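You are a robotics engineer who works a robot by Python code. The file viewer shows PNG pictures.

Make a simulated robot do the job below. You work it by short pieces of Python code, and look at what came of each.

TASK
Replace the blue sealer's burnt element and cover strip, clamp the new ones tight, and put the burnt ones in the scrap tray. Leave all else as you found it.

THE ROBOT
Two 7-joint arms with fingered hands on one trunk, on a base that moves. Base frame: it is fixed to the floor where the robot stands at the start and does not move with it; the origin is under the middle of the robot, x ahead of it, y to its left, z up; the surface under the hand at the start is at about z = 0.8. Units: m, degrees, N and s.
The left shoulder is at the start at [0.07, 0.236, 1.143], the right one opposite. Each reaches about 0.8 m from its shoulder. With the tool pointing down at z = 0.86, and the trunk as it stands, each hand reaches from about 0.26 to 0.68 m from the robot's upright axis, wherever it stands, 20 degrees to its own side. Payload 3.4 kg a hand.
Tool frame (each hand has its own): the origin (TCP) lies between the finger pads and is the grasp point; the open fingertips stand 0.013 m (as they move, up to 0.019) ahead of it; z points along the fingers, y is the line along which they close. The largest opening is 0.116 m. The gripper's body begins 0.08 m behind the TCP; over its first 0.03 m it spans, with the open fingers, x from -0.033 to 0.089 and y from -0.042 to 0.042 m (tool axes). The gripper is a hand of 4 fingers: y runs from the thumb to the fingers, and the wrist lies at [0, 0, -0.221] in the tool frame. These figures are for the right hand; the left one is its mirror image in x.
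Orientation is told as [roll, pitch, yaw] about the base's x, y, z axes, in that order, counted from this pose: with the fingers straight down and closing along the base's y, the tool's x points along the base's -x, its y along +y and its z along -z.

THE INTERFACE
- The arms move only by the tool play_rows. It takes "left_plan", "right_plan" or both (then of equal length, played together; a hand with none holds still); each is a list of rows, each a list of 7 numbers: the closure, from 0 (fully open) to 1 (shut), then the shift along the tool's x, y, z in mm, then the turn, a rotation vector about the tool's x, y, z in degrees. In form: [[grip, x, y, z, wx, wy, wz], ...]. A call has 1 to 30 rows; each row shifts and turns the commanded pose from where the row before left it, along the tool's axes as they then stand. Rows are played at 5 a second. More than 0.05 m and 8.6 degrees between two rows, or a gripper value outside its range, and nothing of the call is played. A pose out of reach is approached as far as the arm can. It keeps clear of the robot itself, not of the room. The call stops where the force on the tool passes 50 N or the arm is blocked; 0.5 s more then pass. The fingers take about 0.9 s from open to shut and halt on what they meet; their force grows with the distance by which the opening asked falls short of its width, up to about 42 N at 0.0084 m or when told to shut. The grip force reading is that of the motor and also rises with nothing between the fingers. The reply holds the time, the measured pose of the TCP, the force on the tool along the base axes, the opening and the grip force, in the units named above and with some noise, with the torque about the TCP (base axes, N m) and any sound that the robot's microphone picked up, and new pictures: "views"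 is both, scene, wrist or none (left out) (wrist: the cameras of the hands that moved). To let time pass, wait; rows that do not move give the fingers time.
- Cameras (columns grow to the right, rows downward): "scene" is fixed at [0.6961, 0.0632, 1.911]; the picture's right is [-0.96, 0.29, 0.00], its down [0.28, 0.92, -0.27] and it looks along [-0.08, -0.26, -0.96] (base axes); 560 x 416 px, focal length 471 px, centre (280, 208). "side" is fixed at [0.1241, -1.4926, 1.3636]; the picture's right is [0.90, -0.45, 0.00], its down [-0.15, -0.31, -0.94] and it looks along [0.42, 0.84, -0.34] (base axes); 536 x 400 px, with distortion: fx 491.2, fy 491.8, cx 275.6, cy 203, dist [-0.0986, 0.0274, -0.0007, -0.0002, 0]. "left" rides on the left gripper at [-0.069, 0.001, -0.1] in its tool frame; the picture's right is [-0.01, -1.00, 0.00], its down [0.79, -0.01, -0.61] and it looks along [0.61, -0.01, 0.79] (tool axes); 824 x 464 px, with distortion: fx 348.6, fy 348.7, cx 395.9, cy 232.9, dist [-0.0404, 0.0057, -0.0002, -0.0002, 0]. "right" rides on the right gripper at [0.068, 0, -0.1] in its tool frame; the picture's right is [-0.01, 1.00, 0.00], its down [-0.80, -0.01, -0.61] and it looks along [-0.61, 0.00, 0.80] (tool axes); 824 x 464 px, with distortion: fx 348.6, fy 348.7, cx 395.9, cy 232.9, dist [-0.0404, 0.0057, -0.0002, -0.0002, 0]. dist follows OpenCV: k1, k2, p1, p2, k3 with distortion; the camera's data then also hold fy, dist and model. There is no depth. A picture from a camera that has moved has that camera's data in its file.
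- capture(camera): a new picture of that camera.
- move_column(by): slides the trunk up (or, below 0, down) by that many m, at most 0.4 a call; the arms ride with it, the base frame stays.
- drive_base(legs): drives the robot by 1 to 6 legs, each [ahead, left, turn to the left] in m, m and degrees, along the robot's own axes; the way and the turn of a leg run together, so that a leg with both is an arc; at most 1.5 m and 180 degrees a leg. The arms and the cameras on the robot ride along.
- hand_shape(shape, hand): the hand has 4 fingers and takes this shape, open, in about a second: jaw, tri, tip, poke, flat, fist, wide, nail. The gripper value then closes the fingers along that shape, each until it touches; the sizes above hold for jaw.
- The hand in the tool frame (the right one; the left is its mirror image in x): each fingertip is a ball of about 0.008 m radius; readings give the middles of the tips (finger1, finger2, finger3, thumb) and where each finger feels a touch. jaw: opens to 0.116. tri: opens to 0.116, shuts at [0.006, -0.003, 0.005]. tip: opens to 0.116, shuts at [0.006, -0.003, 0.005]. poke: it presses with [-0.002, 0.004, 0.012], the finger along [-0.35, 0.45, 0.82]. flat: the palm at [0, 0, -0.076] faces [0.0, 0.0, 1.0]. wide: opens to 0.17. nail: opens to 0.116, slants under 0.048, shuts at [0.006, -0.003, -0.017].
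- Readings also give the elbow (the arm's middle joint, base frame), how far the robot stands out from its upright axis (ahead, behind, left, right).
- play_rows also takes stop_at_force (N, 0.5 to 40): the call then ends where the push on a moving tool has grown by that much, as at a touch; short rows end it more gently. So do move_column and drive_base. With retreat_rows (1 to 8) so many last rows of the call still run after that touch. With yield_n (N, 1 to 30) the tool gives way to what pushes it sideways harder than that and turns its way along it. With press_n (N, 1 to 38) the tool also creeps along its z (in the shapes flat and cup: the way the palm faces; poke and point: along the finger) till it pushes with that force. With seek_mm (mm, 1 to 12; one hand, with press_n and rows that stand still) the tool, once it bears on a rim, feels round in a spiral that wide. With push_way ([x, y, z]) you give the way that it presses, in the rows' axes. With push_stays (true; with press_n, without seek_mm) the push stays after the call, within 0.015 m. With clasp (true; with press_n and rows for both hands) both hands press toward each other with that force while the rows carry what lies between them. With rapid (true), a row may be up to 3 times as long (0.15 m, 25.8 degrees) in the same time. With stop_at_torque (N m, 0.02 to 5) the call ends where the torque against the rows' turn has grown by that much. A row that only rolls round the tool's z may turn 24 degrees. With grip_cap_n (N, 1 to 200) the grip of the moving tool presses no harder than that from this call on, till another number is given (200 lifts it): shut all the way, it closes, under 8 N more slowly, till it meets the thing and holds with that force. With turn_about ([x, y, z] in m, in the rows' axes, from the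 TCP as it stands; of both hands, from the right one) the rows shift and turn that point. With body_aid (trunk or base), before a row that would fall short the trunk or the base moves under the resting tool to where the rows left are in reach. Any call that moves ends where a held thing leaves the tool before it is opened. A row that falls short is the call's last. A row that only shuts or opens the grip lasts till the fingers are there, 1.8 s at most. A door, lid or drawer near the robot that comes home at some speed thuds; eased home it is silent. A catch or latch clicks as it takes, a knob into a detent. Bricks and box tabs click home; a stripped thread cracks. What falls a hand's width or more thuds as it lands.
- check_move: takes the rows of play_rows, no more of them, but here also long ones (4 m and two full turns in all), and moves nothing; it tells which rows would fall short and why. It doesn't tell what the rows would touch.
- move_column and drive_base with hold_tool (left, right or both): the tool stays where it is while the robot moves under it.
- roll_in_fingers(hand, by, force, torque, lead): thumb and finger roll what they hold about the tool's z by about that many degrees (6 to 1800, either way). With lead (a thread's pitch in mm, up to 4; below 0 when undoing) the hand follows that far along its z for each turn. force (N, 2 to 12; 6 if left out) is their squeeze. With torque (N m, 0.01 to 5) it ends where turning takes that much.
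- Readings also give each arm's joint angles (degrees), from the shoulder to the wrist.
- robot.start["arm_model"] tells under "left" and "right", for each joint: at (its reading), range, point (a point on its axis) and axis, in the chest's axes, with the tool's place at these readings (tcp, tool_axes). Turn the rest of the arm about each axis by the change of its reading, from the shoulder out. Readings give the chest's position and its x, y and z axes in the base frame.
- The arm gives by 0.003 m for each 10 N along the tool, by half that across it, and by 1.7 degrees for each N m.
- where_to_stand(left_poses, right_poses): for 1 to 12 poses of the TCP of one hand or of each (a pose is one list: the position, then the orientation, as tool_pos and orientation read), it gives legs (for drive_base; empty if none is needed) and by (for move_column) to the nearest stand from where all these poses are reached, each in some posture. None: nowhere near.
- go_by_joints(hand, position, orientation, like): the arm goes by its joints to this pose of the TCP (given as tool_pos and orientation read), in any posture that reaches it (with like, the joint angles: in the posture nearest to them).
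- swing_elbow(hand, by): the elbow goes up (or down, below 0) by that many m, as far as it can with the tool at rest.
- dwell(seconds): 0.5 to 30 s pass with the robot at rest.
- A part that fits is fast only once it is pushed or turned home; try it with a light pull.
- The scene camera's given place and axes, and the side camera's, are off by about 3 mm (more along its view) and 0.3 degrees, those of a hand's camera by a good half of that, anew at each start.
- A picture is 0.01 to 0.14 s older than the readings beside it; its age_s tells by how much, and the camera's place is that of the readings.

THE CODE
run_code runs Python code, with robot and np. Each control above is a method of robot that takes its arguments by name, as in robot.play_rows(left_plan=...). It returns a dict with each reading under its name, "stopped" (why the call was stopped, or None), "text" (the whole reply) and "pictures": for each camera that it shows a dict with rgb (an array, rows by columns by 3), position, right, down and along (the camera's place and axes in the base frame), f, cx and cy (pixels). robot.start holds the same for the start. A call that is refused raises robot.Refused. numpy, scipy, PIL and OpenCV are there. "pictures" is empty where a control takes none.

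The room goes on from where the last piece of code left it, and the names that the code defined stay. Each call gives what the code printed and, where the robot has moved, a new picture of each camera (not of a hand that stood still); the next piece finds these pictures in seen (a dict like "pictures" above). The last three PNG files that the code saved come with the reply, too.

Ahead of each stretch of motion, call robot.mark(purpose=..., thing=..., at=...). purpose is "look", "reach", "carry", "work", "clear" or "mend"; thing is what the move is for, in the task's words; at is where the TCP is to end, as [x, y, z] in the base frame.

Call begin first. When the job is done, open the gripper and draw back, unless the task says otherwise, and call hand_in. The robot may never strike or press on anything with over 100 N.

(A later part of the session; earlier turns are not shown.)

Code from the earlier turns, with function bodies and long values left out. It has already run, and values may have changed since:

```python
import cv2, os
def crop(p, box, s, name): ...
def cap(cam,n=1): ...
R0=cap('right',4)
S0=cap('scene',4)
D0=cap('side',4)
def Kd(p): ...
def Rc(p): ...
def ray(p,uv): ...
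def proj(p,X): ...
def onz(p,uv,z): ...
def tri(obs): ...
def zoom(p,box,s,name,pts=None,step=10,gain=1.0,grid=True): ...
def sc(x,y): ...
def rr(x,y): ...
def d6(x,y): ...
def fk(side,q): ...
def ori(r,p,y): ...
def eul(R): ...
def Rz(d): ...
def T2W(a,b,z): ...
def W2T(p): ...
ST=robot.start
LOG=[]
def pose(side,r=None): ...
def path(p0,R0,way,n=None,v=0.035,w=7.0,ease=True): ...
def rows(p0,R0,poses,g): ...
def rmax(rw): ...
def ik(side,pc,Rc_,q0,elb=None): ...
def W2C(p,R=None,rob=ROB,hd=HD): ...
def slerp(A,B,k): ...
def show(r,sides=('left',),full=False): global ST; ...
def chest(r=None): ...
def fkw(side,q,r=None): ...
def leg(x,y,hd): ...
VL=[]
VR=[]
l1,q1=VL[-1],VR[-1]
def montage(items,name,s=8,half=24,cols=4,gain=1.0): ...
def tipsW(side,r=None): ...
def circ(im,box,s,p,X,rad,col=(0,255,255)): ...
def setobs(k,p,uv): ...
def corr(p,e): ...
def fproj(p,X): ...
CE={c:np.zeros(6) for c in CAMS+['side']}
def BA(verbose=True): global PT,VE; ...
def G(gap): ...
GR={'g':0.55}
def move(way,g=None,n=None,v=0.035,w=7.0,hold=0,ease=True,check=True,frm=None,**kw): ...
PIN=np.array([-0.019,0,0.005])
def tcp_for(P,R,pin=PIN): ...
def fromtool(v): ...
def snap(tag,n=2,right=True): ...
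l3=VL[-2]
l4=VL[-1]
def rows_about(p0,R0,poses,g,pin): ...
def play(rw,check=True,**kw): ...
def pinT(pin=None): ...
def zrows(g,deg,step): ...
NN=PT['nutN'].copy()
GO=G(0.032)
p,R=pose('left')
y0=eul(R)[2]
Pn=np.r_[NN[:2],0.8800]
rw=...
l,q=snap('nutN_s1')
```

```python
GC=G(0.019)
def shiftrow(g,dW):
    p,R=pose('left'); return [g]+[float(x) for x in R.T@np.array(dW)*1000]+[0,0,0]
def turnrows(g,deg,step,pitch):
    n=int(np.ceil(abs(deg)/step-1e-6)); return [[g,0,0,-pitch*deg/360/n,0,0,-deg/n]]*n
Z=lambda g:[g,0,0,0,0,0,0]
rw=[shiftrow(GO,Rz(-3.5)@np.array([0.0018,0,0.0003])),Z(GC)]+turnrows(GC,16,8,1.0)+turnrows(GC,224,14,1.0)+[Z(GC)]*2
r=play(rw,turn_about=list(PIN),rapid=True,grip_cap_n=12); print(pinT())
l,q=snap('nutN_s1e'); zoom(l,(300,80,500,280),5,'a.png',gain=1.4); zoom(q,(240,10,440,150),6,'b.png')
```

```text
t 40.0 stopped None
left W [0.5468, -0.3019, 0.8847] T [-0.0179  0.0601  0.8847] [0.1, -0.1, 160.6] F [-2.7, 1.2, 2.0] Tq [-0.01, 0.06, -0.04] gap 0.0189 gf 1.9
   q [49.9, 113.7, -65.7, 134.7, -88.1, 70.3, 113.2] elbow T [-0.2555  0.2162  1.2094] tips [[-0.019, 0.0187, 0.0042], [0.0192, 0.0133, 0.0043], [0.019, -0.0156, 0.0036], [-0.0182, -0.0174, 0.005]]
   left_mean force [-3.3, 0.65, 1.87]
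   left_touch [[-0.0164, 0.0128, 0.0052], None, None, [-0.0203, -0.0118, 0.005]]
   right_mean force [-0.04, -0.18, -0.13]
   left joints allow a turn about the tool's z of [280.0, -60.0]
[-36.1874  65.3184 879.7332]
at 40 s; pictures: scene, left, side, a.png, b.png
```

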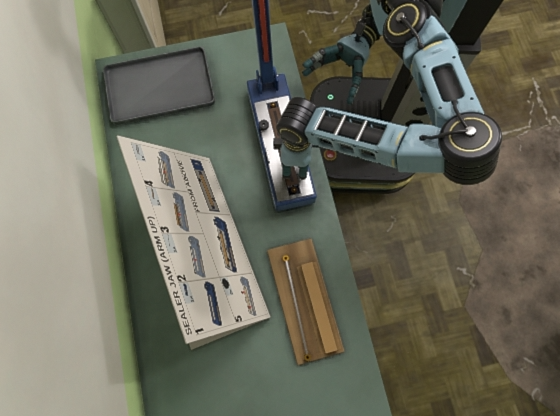

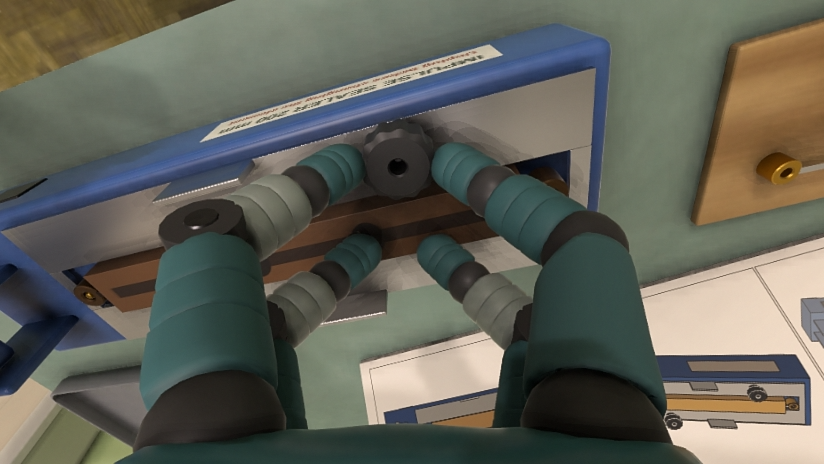

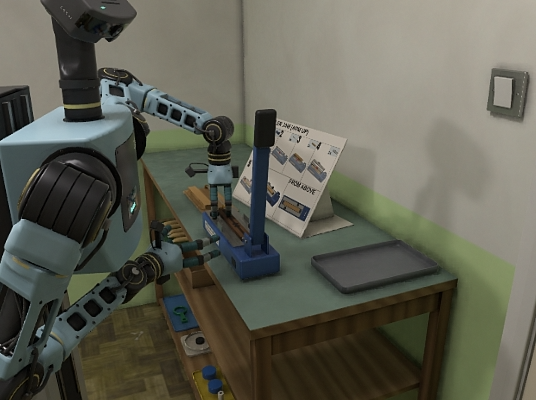

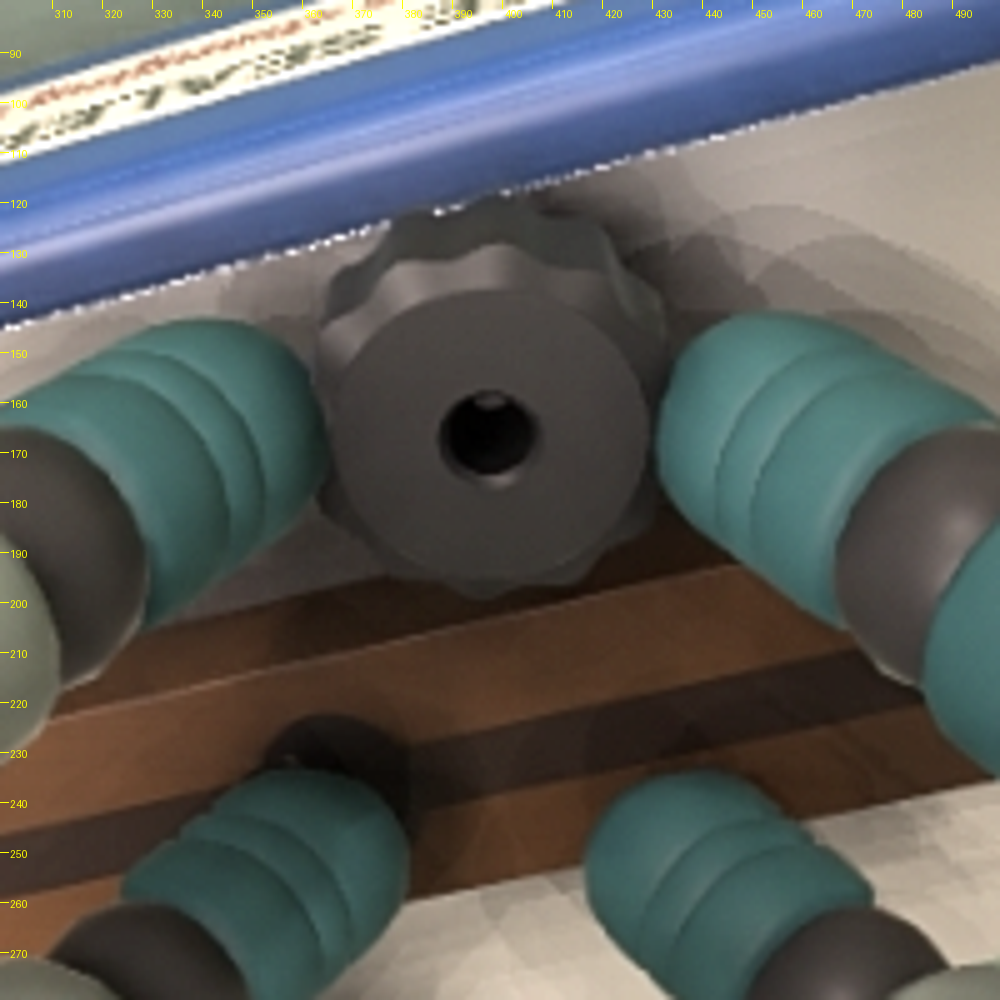

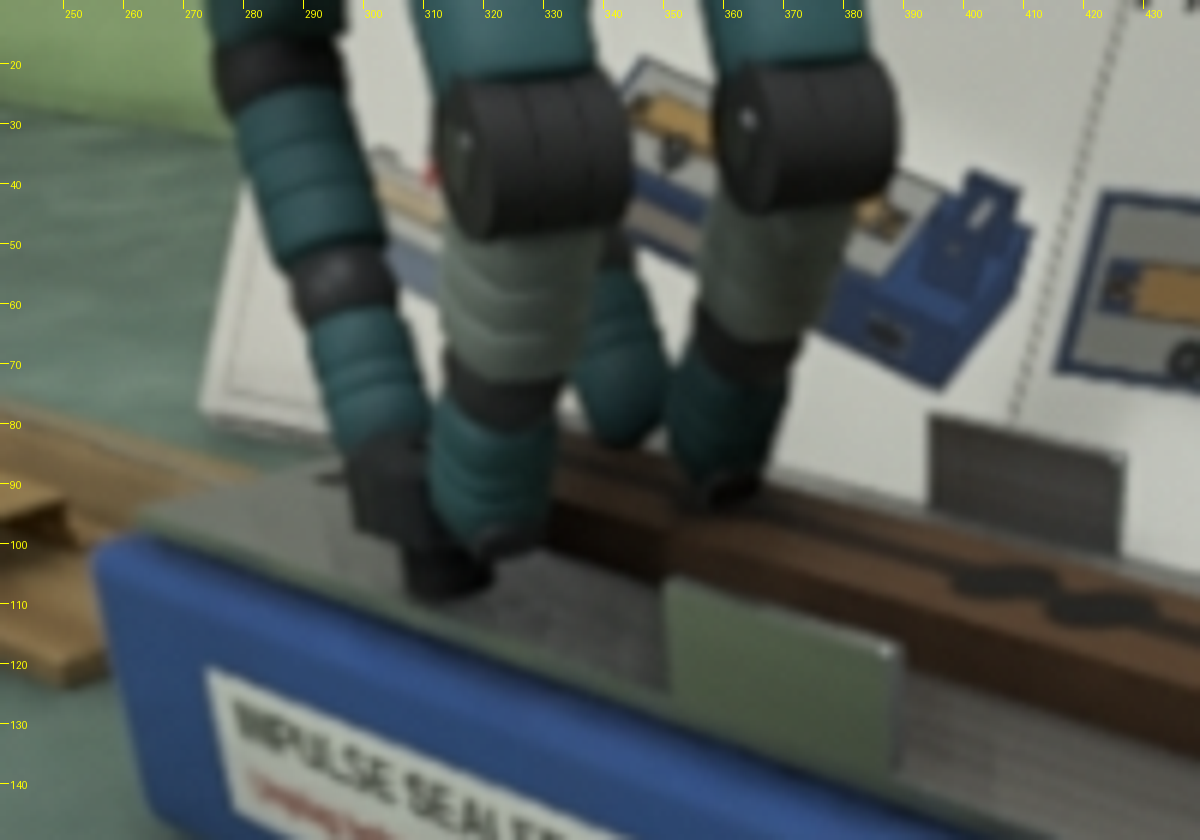

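```python
def align(ref,p,box):
    a=cv2.cvtColor(ref['rgb'],cv2.COLOR_RGB2GRAY).astype(np.float32); b=cv2.cvtColor(p['rgb'],cv2.COLOR_RGB2GRAY).astype(np.float32)
    m=np.zeros(a.shape,np.uint8); m[box[1]:box[3],box[0]:box[2]]=255
    W=np.eye(2,3,dtype=np.float32); _,W=cv2.findTransformECC(a,b,W,cv2.MOTION_TRANSLATION,(3,100,1e-6),m,3); return W
def alig(ref,p,box):
    W=align(ref,p,box); return {'rgb':cv2.warpAffine(p['rgb'],W,(824,464),flags=cv2.INTER_CUBIC+cv2.WARP_INVERSE_MAP)},W[:,2]
LB=(262,115,380,195)
its=[]
for v in [q1]+[x for x in VR if x['tag'] in('nutN_s1','nutN_s1e')]:
    a,d=alig(q1,v,LB); print(v['tag'],d); its.append((a,(311,99),v['tag']))
    g=a['rgb'].astype(float).mean(2); print(g[96:114,308:314].mean(1).round()); print(g[92:106,301:303].mean(1).round())
montage(its,'a.png',s=10,half=22,cols=3,gain=2.5)
print(ST['text'])
```

```text
stand [-0. -0.]
[34. 33. 33. 33. 31. 24. 16. 15. 16. 19. 21. 21. 21. 22. 29. 43. 58. 71.]
[ 36.  36.  36.  37.  37.  37.  36.  42.  69.  96. 102. 100. 101. 100.]
nutN_s1 [1.6694 0.1976]
[24. 24. 24. 24. 22. 15.  6.  4.  5.  5.  6.  8.  9. 14. 30. 47. 58. 67.]
[13. 14. 14. 15. 15. 16. 16. 28. 64. 94. 96. 92. 92. 90.]
nutN_s1e [2.0442 0.1005]
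[30. 26. 22. 21. 21. 16. 13. 13. 15. 17. 18. 18. 19. 26. 40. 54. 68. 76.]
[35. 36. 36. 35. 34. 34. 35. 50. 78. 92. 95. 96. 96. 96.]
clock: 40.0
left_tool_pos: [0.5468, -0.3019, 0.8847]
left_orientation: [0.1, -0.1, 160.6]
left_contact_force: [-2.7, 1.2, 2.0]
left_mean force: [-3.3, 0.65, 1.87]
left_ft_torque: [-0.01, 0.06, -0.04]
left_finger_gap: 0.0189
left_grasp_force: 1.9
left_shape: tip
left_fingertips: [[-0.019, 0.0187, 0.0042], [0.0192, 0.0133, 0.0043], [0.019, -0.0156, 0.0036], [-0.0182, -0.0174, 0.005]]
left_touch: [[-0.0164, 0.0128, 0.0052], -, -, [-0.0203, -0.0118, 0.005]]
left_joint angles: [49.9, 113.7, -65.7, 134.7, -88.1, 70.3, 113.2]
left_elbow: [0.3192, -0.1316, 1.2094]
right_tool_pos: [0.407, -0.4782, 0.8929]
right_orientation: [24.3, 89.1, -118.1]
right_contact_force: [-0.2, -0.4, 0.1]
right_mean force: [-0.04, -0.18, -0.13]
right_ft_torque: [0.01, 0.01, 0.0]
right_finger_gap: 0.1157
right_grasp_force: 0.1
right_shape: jaw
right_fingertips: [[0.0189, 0.0661, 0.0051], [-0.0186, 0.0665, 0.0045], [-0.0189, -0.0659, 0.005], [0.019, -0.0656, 0.0055]]
right_joint angles: [-29.9, 10.5, -64.5, 117.1, -68.0, -6.9, 135.1]
right_elbow: [0.015, -0.8267, 0.9011]
left joints allow a turn about the tool's z of: [280.0, -60.0]
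trunk travel left (down, up): [-0.65, 0.29]
robot x, y, heading: [0.1518, -0.5969, -18.7]
stands out: [0.331, 0.263, 0.565, 0.329]
chest position: [0.1499, -0.5978, 1.1457]
chest axes: [[0.9483, -0.3175, 0.0005], [0.3175, 0.9483, -0.0013], [0.0, 0.0014, 1.0]]
at 40 s; pictures: a.png
```

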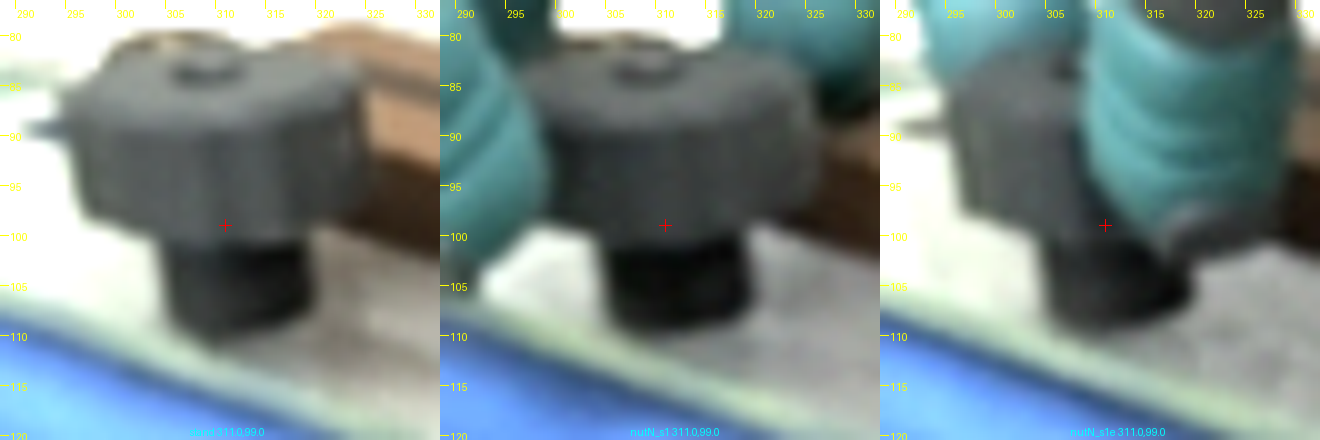

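```python
GC=G(0.016)
def yaw(): return eul(pose('left')[1])[2]
YAW={'y':160.6}
def nutpx(l,guess=(398,166)):
    """centre of the nut's bore in the left picture"""
    g=l['rgb'].astype(float).mean(2); u,v=int(guess[0]),int(guess[1]); w=g[v-22:v+23,u-22:u+23]
    ref=np.median(w); m=(w<0.55*ref).astype(np.uint8); n,lab,st,ce=cv2.connectedComponentsWithStats(m)
    k=1+np.argmax([st[i,4] if np.hypot(*(ce[i]-22))<13 else 0 for i in range(1,n)]); x,y,ww,hh,_=st[k]
    return np.array([u-22+x+(ww-1)/2,v-22+y+hh-1-ww*0.44]),ww
def windback(P,y1,step=19):
    p,R=pose('left'); d=np.array(P)-(p+R@PIN)
    rw=[Z(GO)]+zrows(GO,y1-YAW['y'],step)+[Z(GO)]
    sh=R.T@d*1000; rw[1]=[GO]+[float(x) for x in sh]+rw[1][4:]
    r=play(rw,turn_about=list(PIN),rapid=True); YAW['y']=y1; print('pin',pinT()); return r
def stroke(P,y1,pitch,cap=15,step=14.5,gc=None,**kw):
    gc=gc or GC
    p,R=pose('left'); d=np.array(P)-(p+R@PIN); d=d*0.8
    rw=([shiftrow(GR['g'],d)] if np.linalg.norm(d)>0.0006 else [])+[Z(gc)]+turnrows(gc,y1-YAW['y'],step,pitch)+[Z(gc)]*2
    r=play(rw,turn_about=list(PIN),rapid=True,grip_cap_n=cap,**kw); YAW['y']=y1; print('pin',pinT()); return r
def rise(tag,k='N'):
    l,q=snap(tag); a,d=alig(q1,q,LB); return l,q,a
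Pn=np.r_[NN[:2],0.8797]
windback(Pn,-100); l,q,a0=rise('n2a'); print(nutpx(l))
stroke(Pn,190,2.0); l,q,a=rise('n2b'); print(nutpx(l))
montage([(q1,(311,99),'start'),(a0,(311,99),'before'),(a,(311,99),'after')],'b.png',s=10,half=22,cols=3,gain=2.5)
montage([(VL[-2],(398,166),'before'),(l,(398,166),'after')],'a.png',s=6,half=55,cols=2,gain=1.5)
```

```text
t 44.2 stopped None
left W [0.5337, -0.2798, 0.8839] T [-0.0323  0.0814  0.8839] [-0.2, 0.0, -100.5] F [0.1, 0.3, -0.9] Tq [0.0, 0.01, -0.03] gap 0.0307 gf 0.0
   q [51.8, 119.9, -69.8, 136.0, -87.0, 67.7, -153.1] elbow T [-0.2827  0.2102  1.2216] tips [[-0.0189, 0.0244, 0.0055], [0.0187, 0.0243, 0.0053], [0.0182, -0.024, 0.0051], [-0.0182, -0.0238, 0.0053]]
   left joints allow a turn about the tool's z of [20.0, -320.0]
pin [-34.6612  62.5219 878.9   ]
(array([402.  , 171.64]), np.int32(19))
t 50.2 stopped None
left W [0.5467, -0.294, 0.8864] T [-0.0185  0.068   0.8864] [0.0, -0.3, -170.2] F [0.5, 2.8, -0.4] Tq [0.03, -0.01, -0.06] gap 0.0171 gf 8.5
   q [47.6, 116.0, -63.9, 134.5, -86.4, 68.9, 140.2] elbow T [-0.2631  0.2157  1.2171] tips [[-0.0186, 0.0181, 0.0038], [0.0188, 0.0063, 0.0008], [0.019, -0.0064, 0.0014], [-0.0182, -0.0176, 0.005]]
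   left_mean force [1.16, 2.86, -0.41]
   left_touch [[-0.0165, 0.0125, 0.005], None, None, [-0.0188, -0.0128, 0.0051]]
   right_mean force [-0.17, -0.08, 0.22]
   left joints allow a turn about the tool's z of [310.0, -30.0]
pin [-37.0013  63.6214 881.4996]
(array([399.  , 166.64]), np.int32(19))
at 50 s; pictures: scene, left, side, b.png, a.png
```

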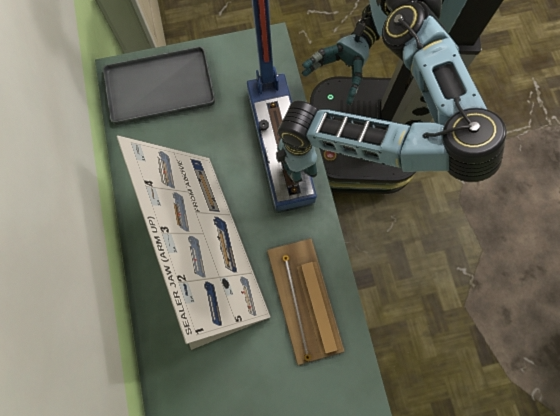

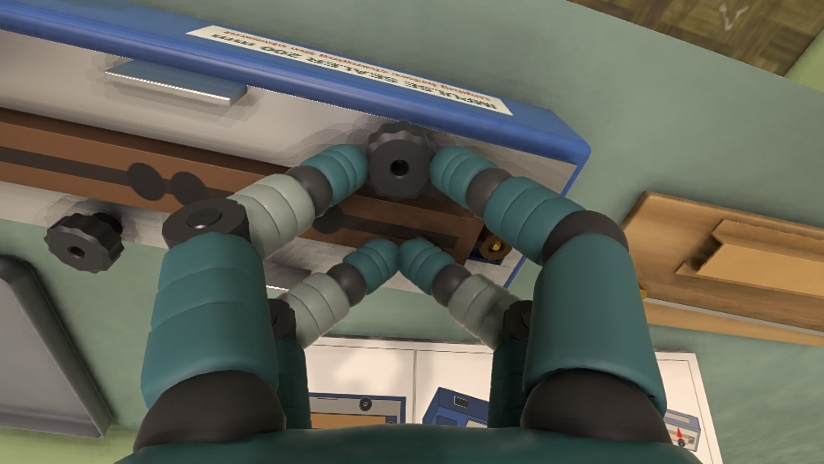

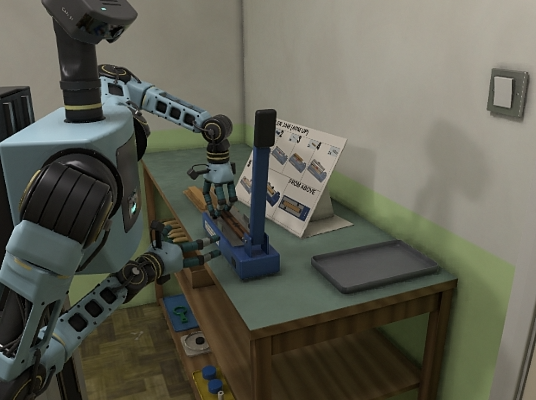

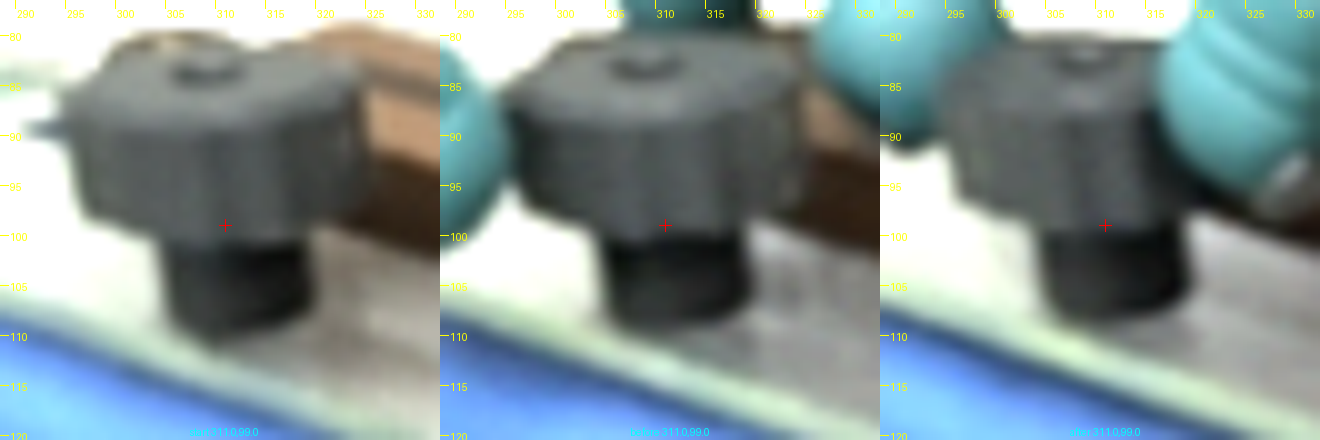

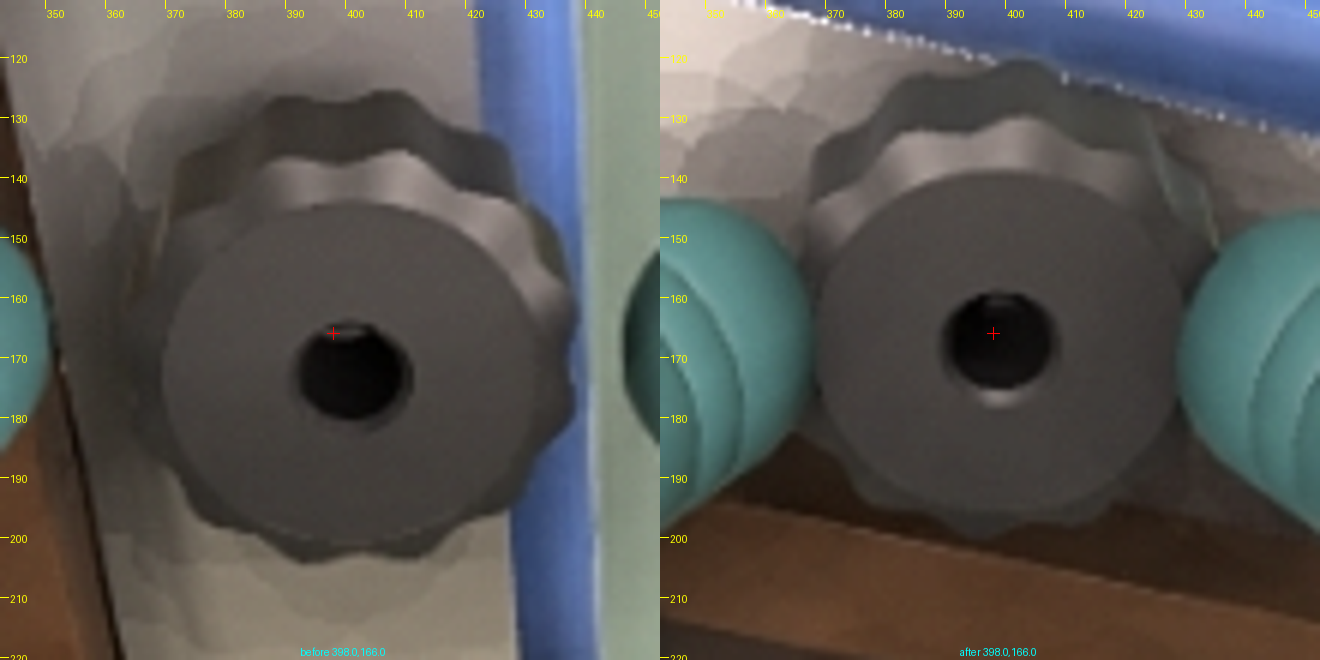

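```python
r=play([[GC,0,0,-1,0,0,0],[GC,0,0,-1,0,0,0],Z(GC),Z(GC)]); print(pinT())
l,q,a2=rise('n2c'); print(nutpx(l))
montage([(q1,(311,99),'start'),(a,(311,99),'before'),(a2,(311,99),'after')],'b.png',s=10,half=22,cols=3,gain=2.5)
```

```text
t 51.7 stopped None
left W [0.5478, -0.2951, 0.8865] T [-0.0173  0.067   0.8865] [0.0, -0.3, -170.2] F [1.3, 3.5, -3.9] Tq [0.03, -0.09, -0.04] gap 0.0171 gf 6.4
   q [47.7, 116.1, -63.8, 134.6, -86.3, 69.0, 140.2] elbow T [-0.2631  0.2157  1.2171] tips [[-0.0186, 0.0181, 0.0038], [0.0187, 0.0066, 0.0014], [0.019, -0.0064, 0.0014], [-0.0182, -0.0176, 0.005]]
   left_mean force [0.4, 2.8, -3.8]
   left_touch [[-0.0174, 0.0126, 0.0047], None, None, [-0.0189, -0.0135, 0.0053]]
   right_mean force [0.0, 0.35, 0.29]
   left joints allow a turn about the tool's z of [310.0, -30.0]
[-35.8362  62.5906 881.5996]
(array([399.5 , 165.08]), np.int32(18))
at 52 s; pictures: scene, side, b.png
```

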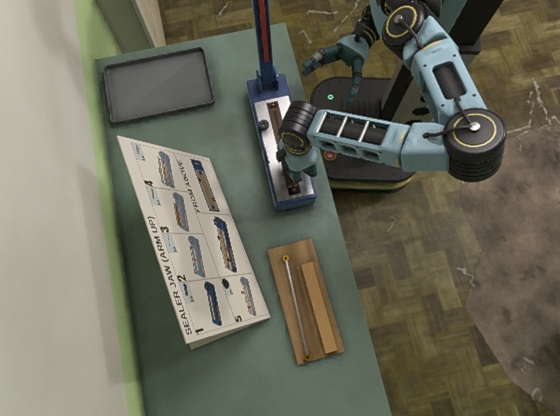

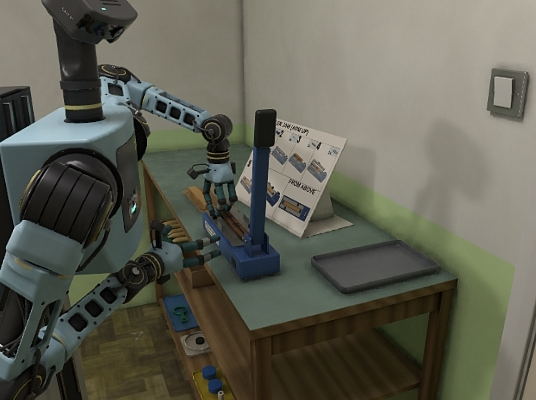

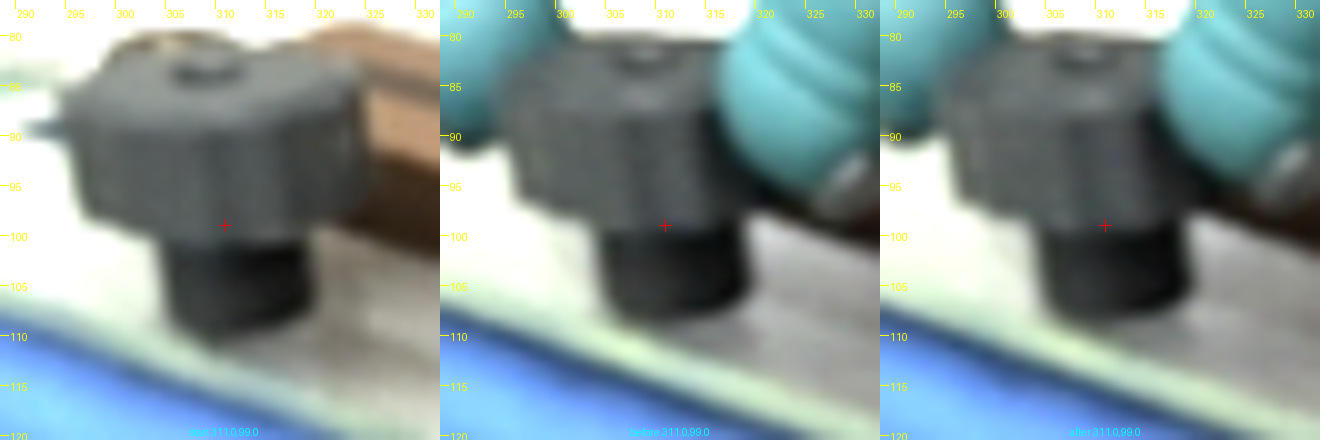

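```python
def windback2(y1,dz,dxy=(0,0),step=19):
    p,R=pose('left'); rw=[Z(GO)]+zrows(GO,y1-YAW['y'],step)
    sh=R.T@np.array([dxy[0],dxy[1],0])*1000; rw[1]=[GO,float(sh[0]),float(sh[1]),-dz]+rw[1][4:]
    r=robot.play_rows(left_plan=rw,turn_about=list(PIN),rapid=True); GR['g']=GO; YAW['y']=y1; quiet(r); return r
def quiet(r):
    global ST
    ST=r; LOG.append(r); extra=[l for l in r['text'].split('\n') if l.split(':')[0] not in r or 'sound' in l]
    print('t',r['clock'],r['stopped'],'pin',pinT().round(1),r['left_orientation'],'F',r.get('left_mean force',r['left_contact_force']),'Tq',r['left_ft_torque'],'gf',r['left_grasp_force'],'q4',r['left_joint angles'][3],extra)
def unstroke(y1,pull=2.1,step=14.5,cap=15):
    tr=[list(x) for x in turnrows(GC,y1-YAW['y'],step,1.0)]
    for k in (-1,-2,-3): tr[k][3]-=pull/3
    r=robot.play_rows(left_plan=[Z(GC)]+tr+[Z(GC)]*2,turn_about=list(PIN),rapid=True,grip_cap_n=cap); GR['g']=GC; YAW['y']=y1; quiet(r); return r
its=[]; dz=-3.4
for i in range(2):
    windback2(-100,dz); l,q,a=rise(f'n{3+i}a'); print('  px',nutpx(l,(400,172)))
    r=unstroke(190); l,q,a=rise(f'n{3+i}b'); print('  px',nutpx(l,(399,168))); its.append((a,(311,99),str(i))); dz=-2.3
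    if r['stopped'] or r['left_mean force'][2]>-1.5: break
montage([(q1,(311,99),'start')]+its,'b.png',s=10,half=22,cols=3,gain=2.5)
```

```text
t 57.1 None pin [-38.2  63.4 880.2] [-0.2, -0.1, -100.2] F [0.1, 0.3, 0.2] Tq [0.03, 0.0, -0.01] gf 0.0 q4 136.3 []
  px (array([396.  , 168.64]), np.int32(19))
t 63.0 None pin [-36.1  64.7 880.5] [-0.1, -0.4, -170.5] F [1.06, 1.92, -2.23] Tq [0.01, -0.01, -0.04] gf 5.5 q4 134.4 []
  px (array([399.  , 165.64]), np.int32(19))
t 67.5 None pin [-36.7  61.7 879.9] [0.0, 0.2, -100.3] F [-0.9, -0.8, 0.8] Tq [-0.02, -0.01, -0.01] gf 0.0 q4 136.5 []
  px (array([398.  , 172.64]), np.int32(19))
t 72.8 None pin [-36.5  63.9 880.4] [0.0, -0.2, -170.1] F [0.98, 1.48, -3.14] Tq [-0.01, -0.08, -0.08] gf 8.8 q4 134.6 []
  px (array([400.  , 167.64]), np.int32(19))
at 73 s; pictures: scene, side, b.png
```

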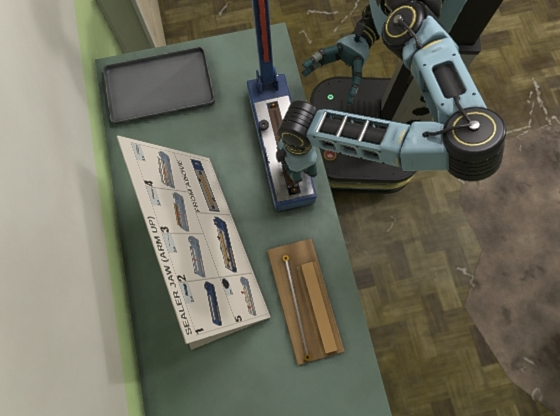

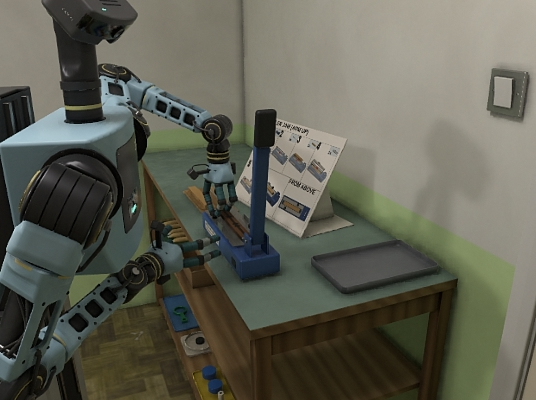

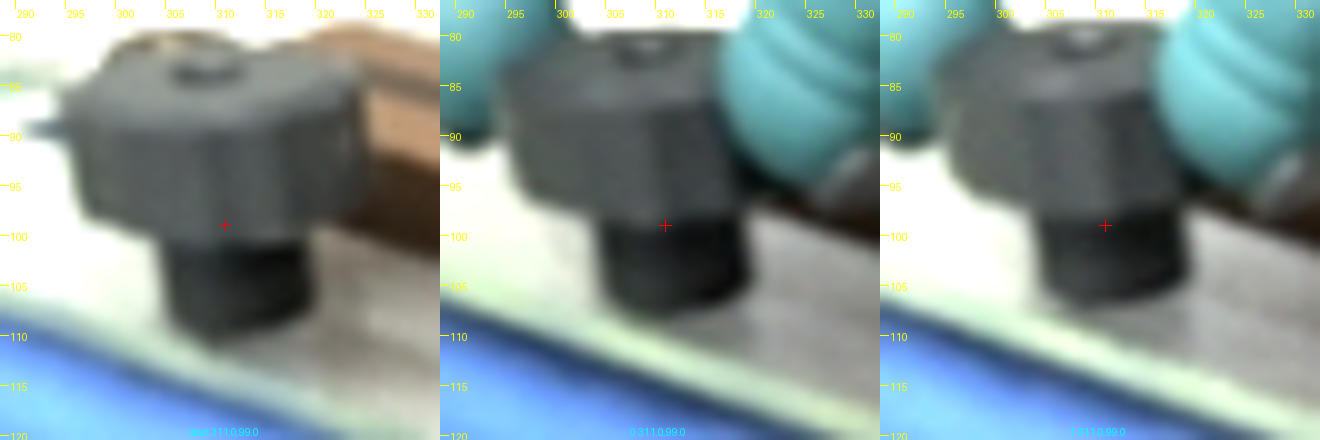

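```python
its=[]; dz=-2.0
for i in range(3):
    windback2(-100,dz); l,q,a=rise(f'n{5+i}a'); print('  px',nutpx(l,(400,172)))
    r=unstroke(190); l,q,a=rise(f'n{5+i}b'); print('  px',nutpx(l,(399,168))); its.append((a,(311,99),str(i)))
    if r['stopped'] or r['left_mean force'][2]>-1.3: break
montage(its,'b.png',s=10,half=22,cols=3,gain=2.5)
```

```text
t 77.5 None pin [-36.3  62.9 879.3] [-0.2, -0.2, -100.3] F [0.8, -0.1, -0.6] Tq [-0.01, 0.0, -0.01] gf 0.1 q4 136.1 []
  px (array([398.5 , 172.08]), np.int32(18))
t 82.5 None pin [-36.3  62.7 879.6] [0.2, -0.2, -170.1] F [-1.1, 3.36, -5.13] Tq [0.05, -0.1, -0.07] gf 15.0 q4 134.8 []
  px (array([400.  , 171.64]), np.int32(19))
t 87.9 None pin [-35.6  63.5 880.7] [-0.4, -0.2, -100.1] F [-0.4, 0.1, 0.8] Tq [-0.05, 0.0, 0.04] gf 0.0 q4 135.8 []
  px (array([402.  , 168.64]), np.int32(19))
t 93.8 None pin [-36.6  63.4 881.8] [-0.1, -0.2, -170.1] F [0.39, 0.25, 0.22] Tq [0.04, 0.0, 0.0] gf 14.8 q4 134.4 []
  px (array([400.5, 168.2]), np.int32(20))
at 94 s; pictures: scene, side, b.png
```

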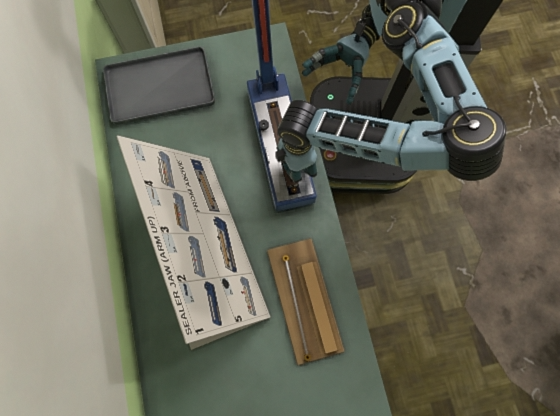

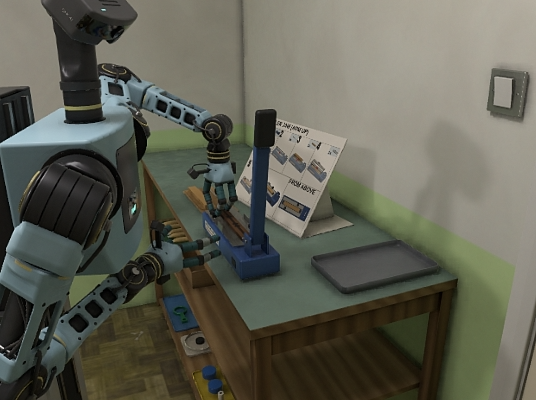

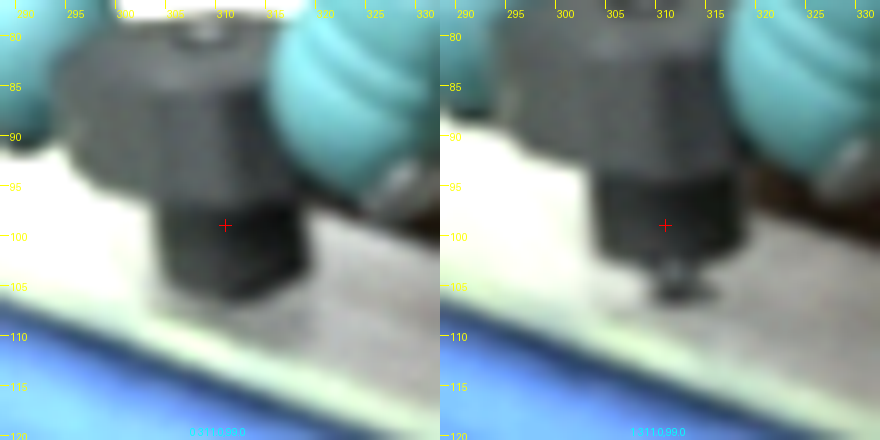

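```python
NUTHOLD=VL[-1]; print(NUTHOLD['tag'])
la=[v for v in VL if v['tag']=='nutN_s1e'][0]; lb=VL[-1]
def cc(v): return corr(v,CE[v['cam']])
def over(v,pts,name,box=(0,0,824,464),s=1.7,gain=1.2,step=20):
    w=cc(v); zoom(w,box,s,name,pts=pts,step=step,gain=gain)
over(la,None,'a.png',box=(0,300,500,464),s=2.8); over(l4,None,'b.png',box=(560,0,824,464),s=2.5); over(q1,None,'c.png',box=(480,0,824,260),s=3.5,gain=1.5)
```

```text
n6b
at 94 s; pictures: a.png, b.png, c.png
```

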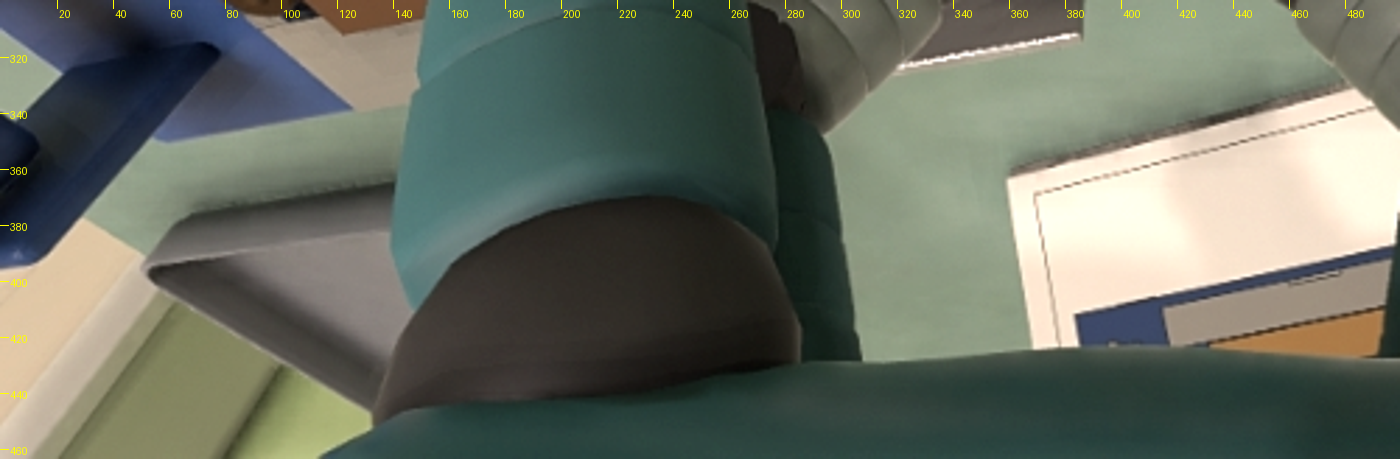

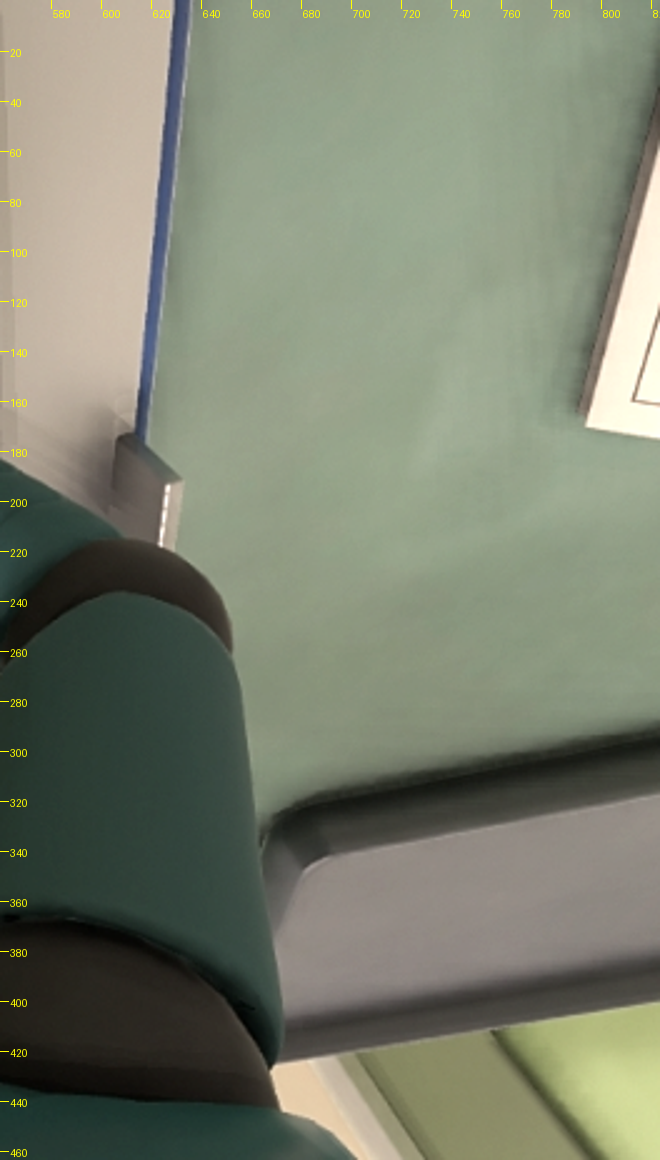

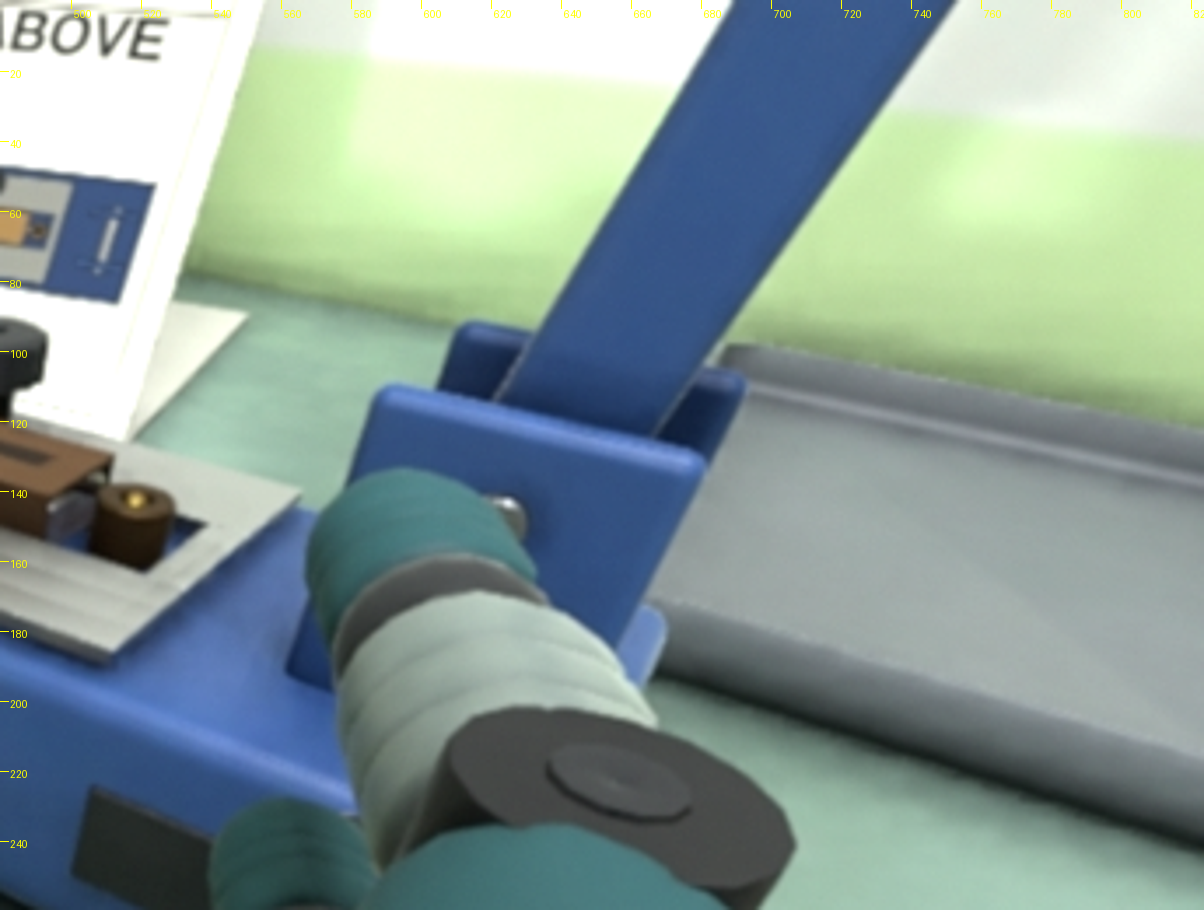

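```python
Sc=cc(S0)
X,e=tri([(cc(la),(359,362.5)),(cc(l4),(794,170)),(Sc,(210,157.5)),(cc(R0),(366,292))]); print('card corner',W2T(X),e)
for uv in [(480,331.5),(659,287)]: print('card bottom',W2T(onz(cc(la),uv,X[2])))
print('card bottom L',W2T(onz(Sc,(269.5,317),X[2])), W2T(onz(cc(l4),(824,40),X[2])))
X2,e=tri([(Sc,(117,135.5)),(D0,d6(1068,232))]); print('card top',W2T(X2),e)
for z in (0.815,0.82,0.825):
    print(z,'tray rim left',[W2T(onz(cc(l4),uv,z))[:2] for uv in [(692,341),(823,317)]],[W2T(onz(Sc,uv,z))[:2] for uv in [(210,104.5),(113,121.8)]])
print('tray foot',[W2T(onz(cc(l4),uv,0.802))[:2] for uv in [(692,319),(823,296)]])
print('tray near rim',[W2T(onz(cc(q1),uv,0.82))[:2] for uv in [(670,172),(823,214)]],[W2T(onz(Sc,uv,0.82))[:2] for uv in [(214,99),(203,51)]])
print('tray right rim',[W2T(onz(Sc,uv,0.82))[:2] for uv in [(198,46.5),(106,65.3),(102.5,70),(109,118)]])
print('sealer back',[W2T(onz(cc(l4),uv,0.855))[:2] for uv in [(634,5),(619,170)]])
print('table z via plate corner',W2T(tri([(cc(q1),(550,89.5)),(D0,(353.4,224.2))])[0]))
```

```text
card corner [ 0.1768 -0.0301  0.8081] [array([-1.8,  1.2]), array([-0.8, -0.2]), array([-0.1,  0.5]), array([ 0.4, -0.2])]
card bottom [0.1595 0.0822 0.8081]
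card bottom [0.144  0.2179 0.8081]
card bottom L [0.1177 0.3833 0.8081] [0.1637 0.0446 0.8081]
card top [ 0.33   -0.009   1.0682] [array([-1.2, -0.4]), array([-0.8,  0.4])]
0.815 tray rim left [array([ 0.1491, -0.1868]), array([ 0.2536, -0.1888])] [array([ 0.1484, -0.1721]), array([ 0.3982, -0.1801])]
0.82 tray rim left [array([ 0.1438, -0.1776]), array([ 0.2452, -0.1795])] [array([ 0.1482, -0.1693]), array([ 0.3969, -0.1773])]
0.825 tray rim left [array([ 0.1385, -0.1684]), array([ 0.2368, -0.1702])] [array([ 0.148 , -0.1665]), array([ 0.3956, -0.1745])]
tray foot [array([ 0.1546, -0.1749]), array([ 0.2612, -0.1795])]
tray near rim [array([ 0.1386, -0.1954]), array([ 0.1426, -0.2962])] [array([ 0.1352, -0.1824]), array([ 0.1366, -0.3278])]
tray right rim [array([ 0.147 , -0.3443]), array([ 0.3928, -0.3432]), array([ 0.4036, -0.3313]), array([ 0.4054, -0.1902])]
sealer back [array([0.0452, 0.0937]), array([0.0457, 0.0327])]
table z via plate corner [ 0.3731 -0.0005  0.8032]
at 94 s; pictures: none, as the robot has not moved
```

```python
def dbox(P,lo,hi): 
    d=np.maximum(np.array(lo)-P,P-np.array(hi)); return np.linalg.norm(np.maximum(d,0),axis=-1)+np.minimum(d.max(-1),0)
cO=np.array([0.177,-0.030,0.808]); cu=np.array([0.1177,0.3833,0.808])-cO; cW=np.linalg.norm(cu); cu/=cW; cv=np.array([0.33,-0.009,1.068])-cO; cv-=cu*(cv@cu); cH=np.linalg.norm(cv); cv/=cH; cn=np.cross(cu,cv)
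def dobs(P):
    Q=P-cO; ch=np.cross(cu,[0,0,1.])
    return np.min([dbox(P,[-0.052,-0.205,0.7],[0.046,0.141,0.857]),dbox(P,[-0.03,-0.215,0.7],[0.025,-0.14,0.91]),dbox(P,[-0.025,-0.25,0.9],[0.02,-0.16,1.2]),dbox(P,[0.133,-0.346,0.7],[0.41,-0.168,0.824]),
      dbox(np.stack([Q@cu,Q@cv,Q@cn],-1),[0,-0.004,-0.003],[cW,cH,0.003]),dbox(np.stack([Q@cu,Q@ch,Q[...,2]],-1),[0,-0.002,-0.1],[cW,0.2,-0.002]),dbox(P,[-0.017,0.22,0.7],[0.1,0.49,0.82])],0)
fr=np.array([[x,y,0.804] for x in np.linspace(-.131,.131,27) for y in(-.043,.043)]+[[x,y,0.804] for x in(-.131,.131) for y in np.linspace(-.043,.043,7)])
hs=[];hr=[]
for sx in(-1,1):
    for sy in(-1,1):
        for y,z,rad in[(0.054,0.814,0.0085),(0.056,0.835,0.01),(0.056,0.858,0.013),(0.042,0.885,0.013)]:
            for up in (0,0.03,0.06): hs.append([sx*0.019,sy*y,z+up]);hr.append(rad)
hs=np.array(hs);hr=np.array(hr); res=[]
for th in range(-20,161,4):
    Rt=Rz(th); F_=fr@Rt.T; H_=hs@Rt.T
    for a in np.arange(0.08,0.3,0.004):
        for b in np.arange(-0.14,0.12,0.004):
            o=np.array([a,b,0]); d1=dobs(F_+o).min()
            if d1<0: continue
            d2=(dobs(H_+o)-hr).min(); res.append((min(d1,d2),d1,d2,a,b,th))
res.sort(reverse=True); print(np.array(res[:6])); print(np.array([x for x in res if x[5]>50 and x[5]<130][:5]));print(np.array([x for x in res if x[3]<0.22 and abs(x[5])<30][:5]))
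```

```text
[[ 0.0132  0.0192  0.0132  0.296  -0.088   8.    ]
 [ 0.0128  0.0188  0.0128  0.288  -0.092   0.    ]
 [ 0.0128  0.0186  0.0128  0.296  -0.092   0.    ]
 [ 0.0128  0.0185  0.0128  0.292  -0.092   0.    ]
 [ 0.0122  0.023   0.0122  0.296  -0.088   4.    ]
 [ 0.0118  0.024   0.0118  0.296  -0.092   4.    ]]
[[ -0.0017   0.003   -0.0017   0.116   -0.036  100.    ]
 [ -0.0022   0.0049  -0.0022   0.116   -0.032  100.    ]
 [ -0.0026   0.0049  -0.0026   0.116   -0.028  100.    ]
 [ -0.0028   0.0032  -0.0028   0.116   -0.036   96.    ]
 [ -0.0033   0.0066  -0.0033   0.116   -0.032   96.    ]]
[[ 0.0055  0.025   0.0055  0.212  -0.1     0.    ]
 [ 0.0055  0.025   0.0055  0.208  -0.1     0.    ]
 [ 0.0055  0.025   0.0055  0.204  -0.1     0.    ]
 [ 0.0055  0.023   0.0055  0.2    -0.1     0.    ]
 [ 0.0055  0.019   0.0055  0.196  -0.1     0.    ]]
at 94 s; pictures: none, as the robot has not moved
```

```python
RA=ori(0,0,176.5); p,R=pose('left')
S1=T2W(0.088,0.10,0.8166); t=tcp_for(S1,RA)
robot.mark(purpose='carry',thing='near thumb nut, set aside on the table',at=[float(x) for x in t])
r=move([(p+[0,0,0.016],R),(p+[0.004,0,0.028],R),(t+[-0.025,-0.005,0.088],RA),(t+[0,0,0.055],RA),(t+[0,0,0.009],RA)],v=0.022)
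l,q=snap('nut1_over',n=1); print(nutpx(l,(400,168)))
r=robot.play_rows(left_plan=[[GC,0,0,1.5,0,0,0]]*10,stop_at_force=1.5); show(r); print(pinT())
l,q=snap('nut1_down'); print(nutpx(l,(400,168))); zoom(l,(300,80,500,280),5,'a.png',gain=1.4)
```

```text
t 96.9 stopped None
left W [0.6739, -0.2698, 0.8301] T [0.107  0.0999 0.8301] [-0.2, -0.1, 176.5] F [-0.2, 0.4, 0.3] Tq [0.01, 0.0, 0.0] gap 0.0192 gf 15.8
   q [38.7, 89.3, -53.8, 101.1, -93.7, 75.4, 117.2] elbow T [-0.1665  0.2055  1.1329] tips [[-0.0199, 0.0157, 0.0037], [0.0184, 0.0046, 0.0004], [0.0186, -0.0056, 0.0004], [-0.0191, -0.0177, 0.0041]]
   left_touch [[-0.0194, 0.0112, 0.0042], None, None, [-0.0183, -0.0129, 0.0042]]
   left joints allow a turn about the tool's z of [290.0, -50.0]
(array([399.5 , 169.08]), np.int32(18))
t 99.3 stopped stopped in row 9 (left hand): the force on the tool changed by as much as was asked; the commanded pose now lies on the row's line, as far along as the tool got
left W [0.6738, -0.2701, 0.8223] T [0.1069 0.0996 0.8223] [-0.2, -0.1, 176.5] F [0.1, -1.0, 0.7] Tq [0.02, 0.01, 0.0] gap 0.0192 gf 15.4
   q [38.0, 88.6, -54.3, 100.5, -94.3, 74.3, 117.3] elbow T [-0.1646  0.2023  1.126 ] tips [[-0.0199, 0.0157, 0.0037], [0.0184, 0.0046, 0.0004], [0.0186, -0.0056, 0.0004], [-0.0191, -0.0177, 0.0041]]
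   left_touch [[-0.0197, 0.011, 0.0037], None, None, [-0.0187, -0.0124, 0.004]]
   left joints allow a turn about the tool's z of [290.0, -50.0]
   stopped in row 9 (left hand) the force on the tool changed by as much as was asked; the commanded pose now lies on the row's line, as far along as the tool got
[ 87.9095  99.6305 817.3332]
(array([400.  , 170.52]), np.int32(17))
at 99 s; pictures: scene, left, side, a.png
```

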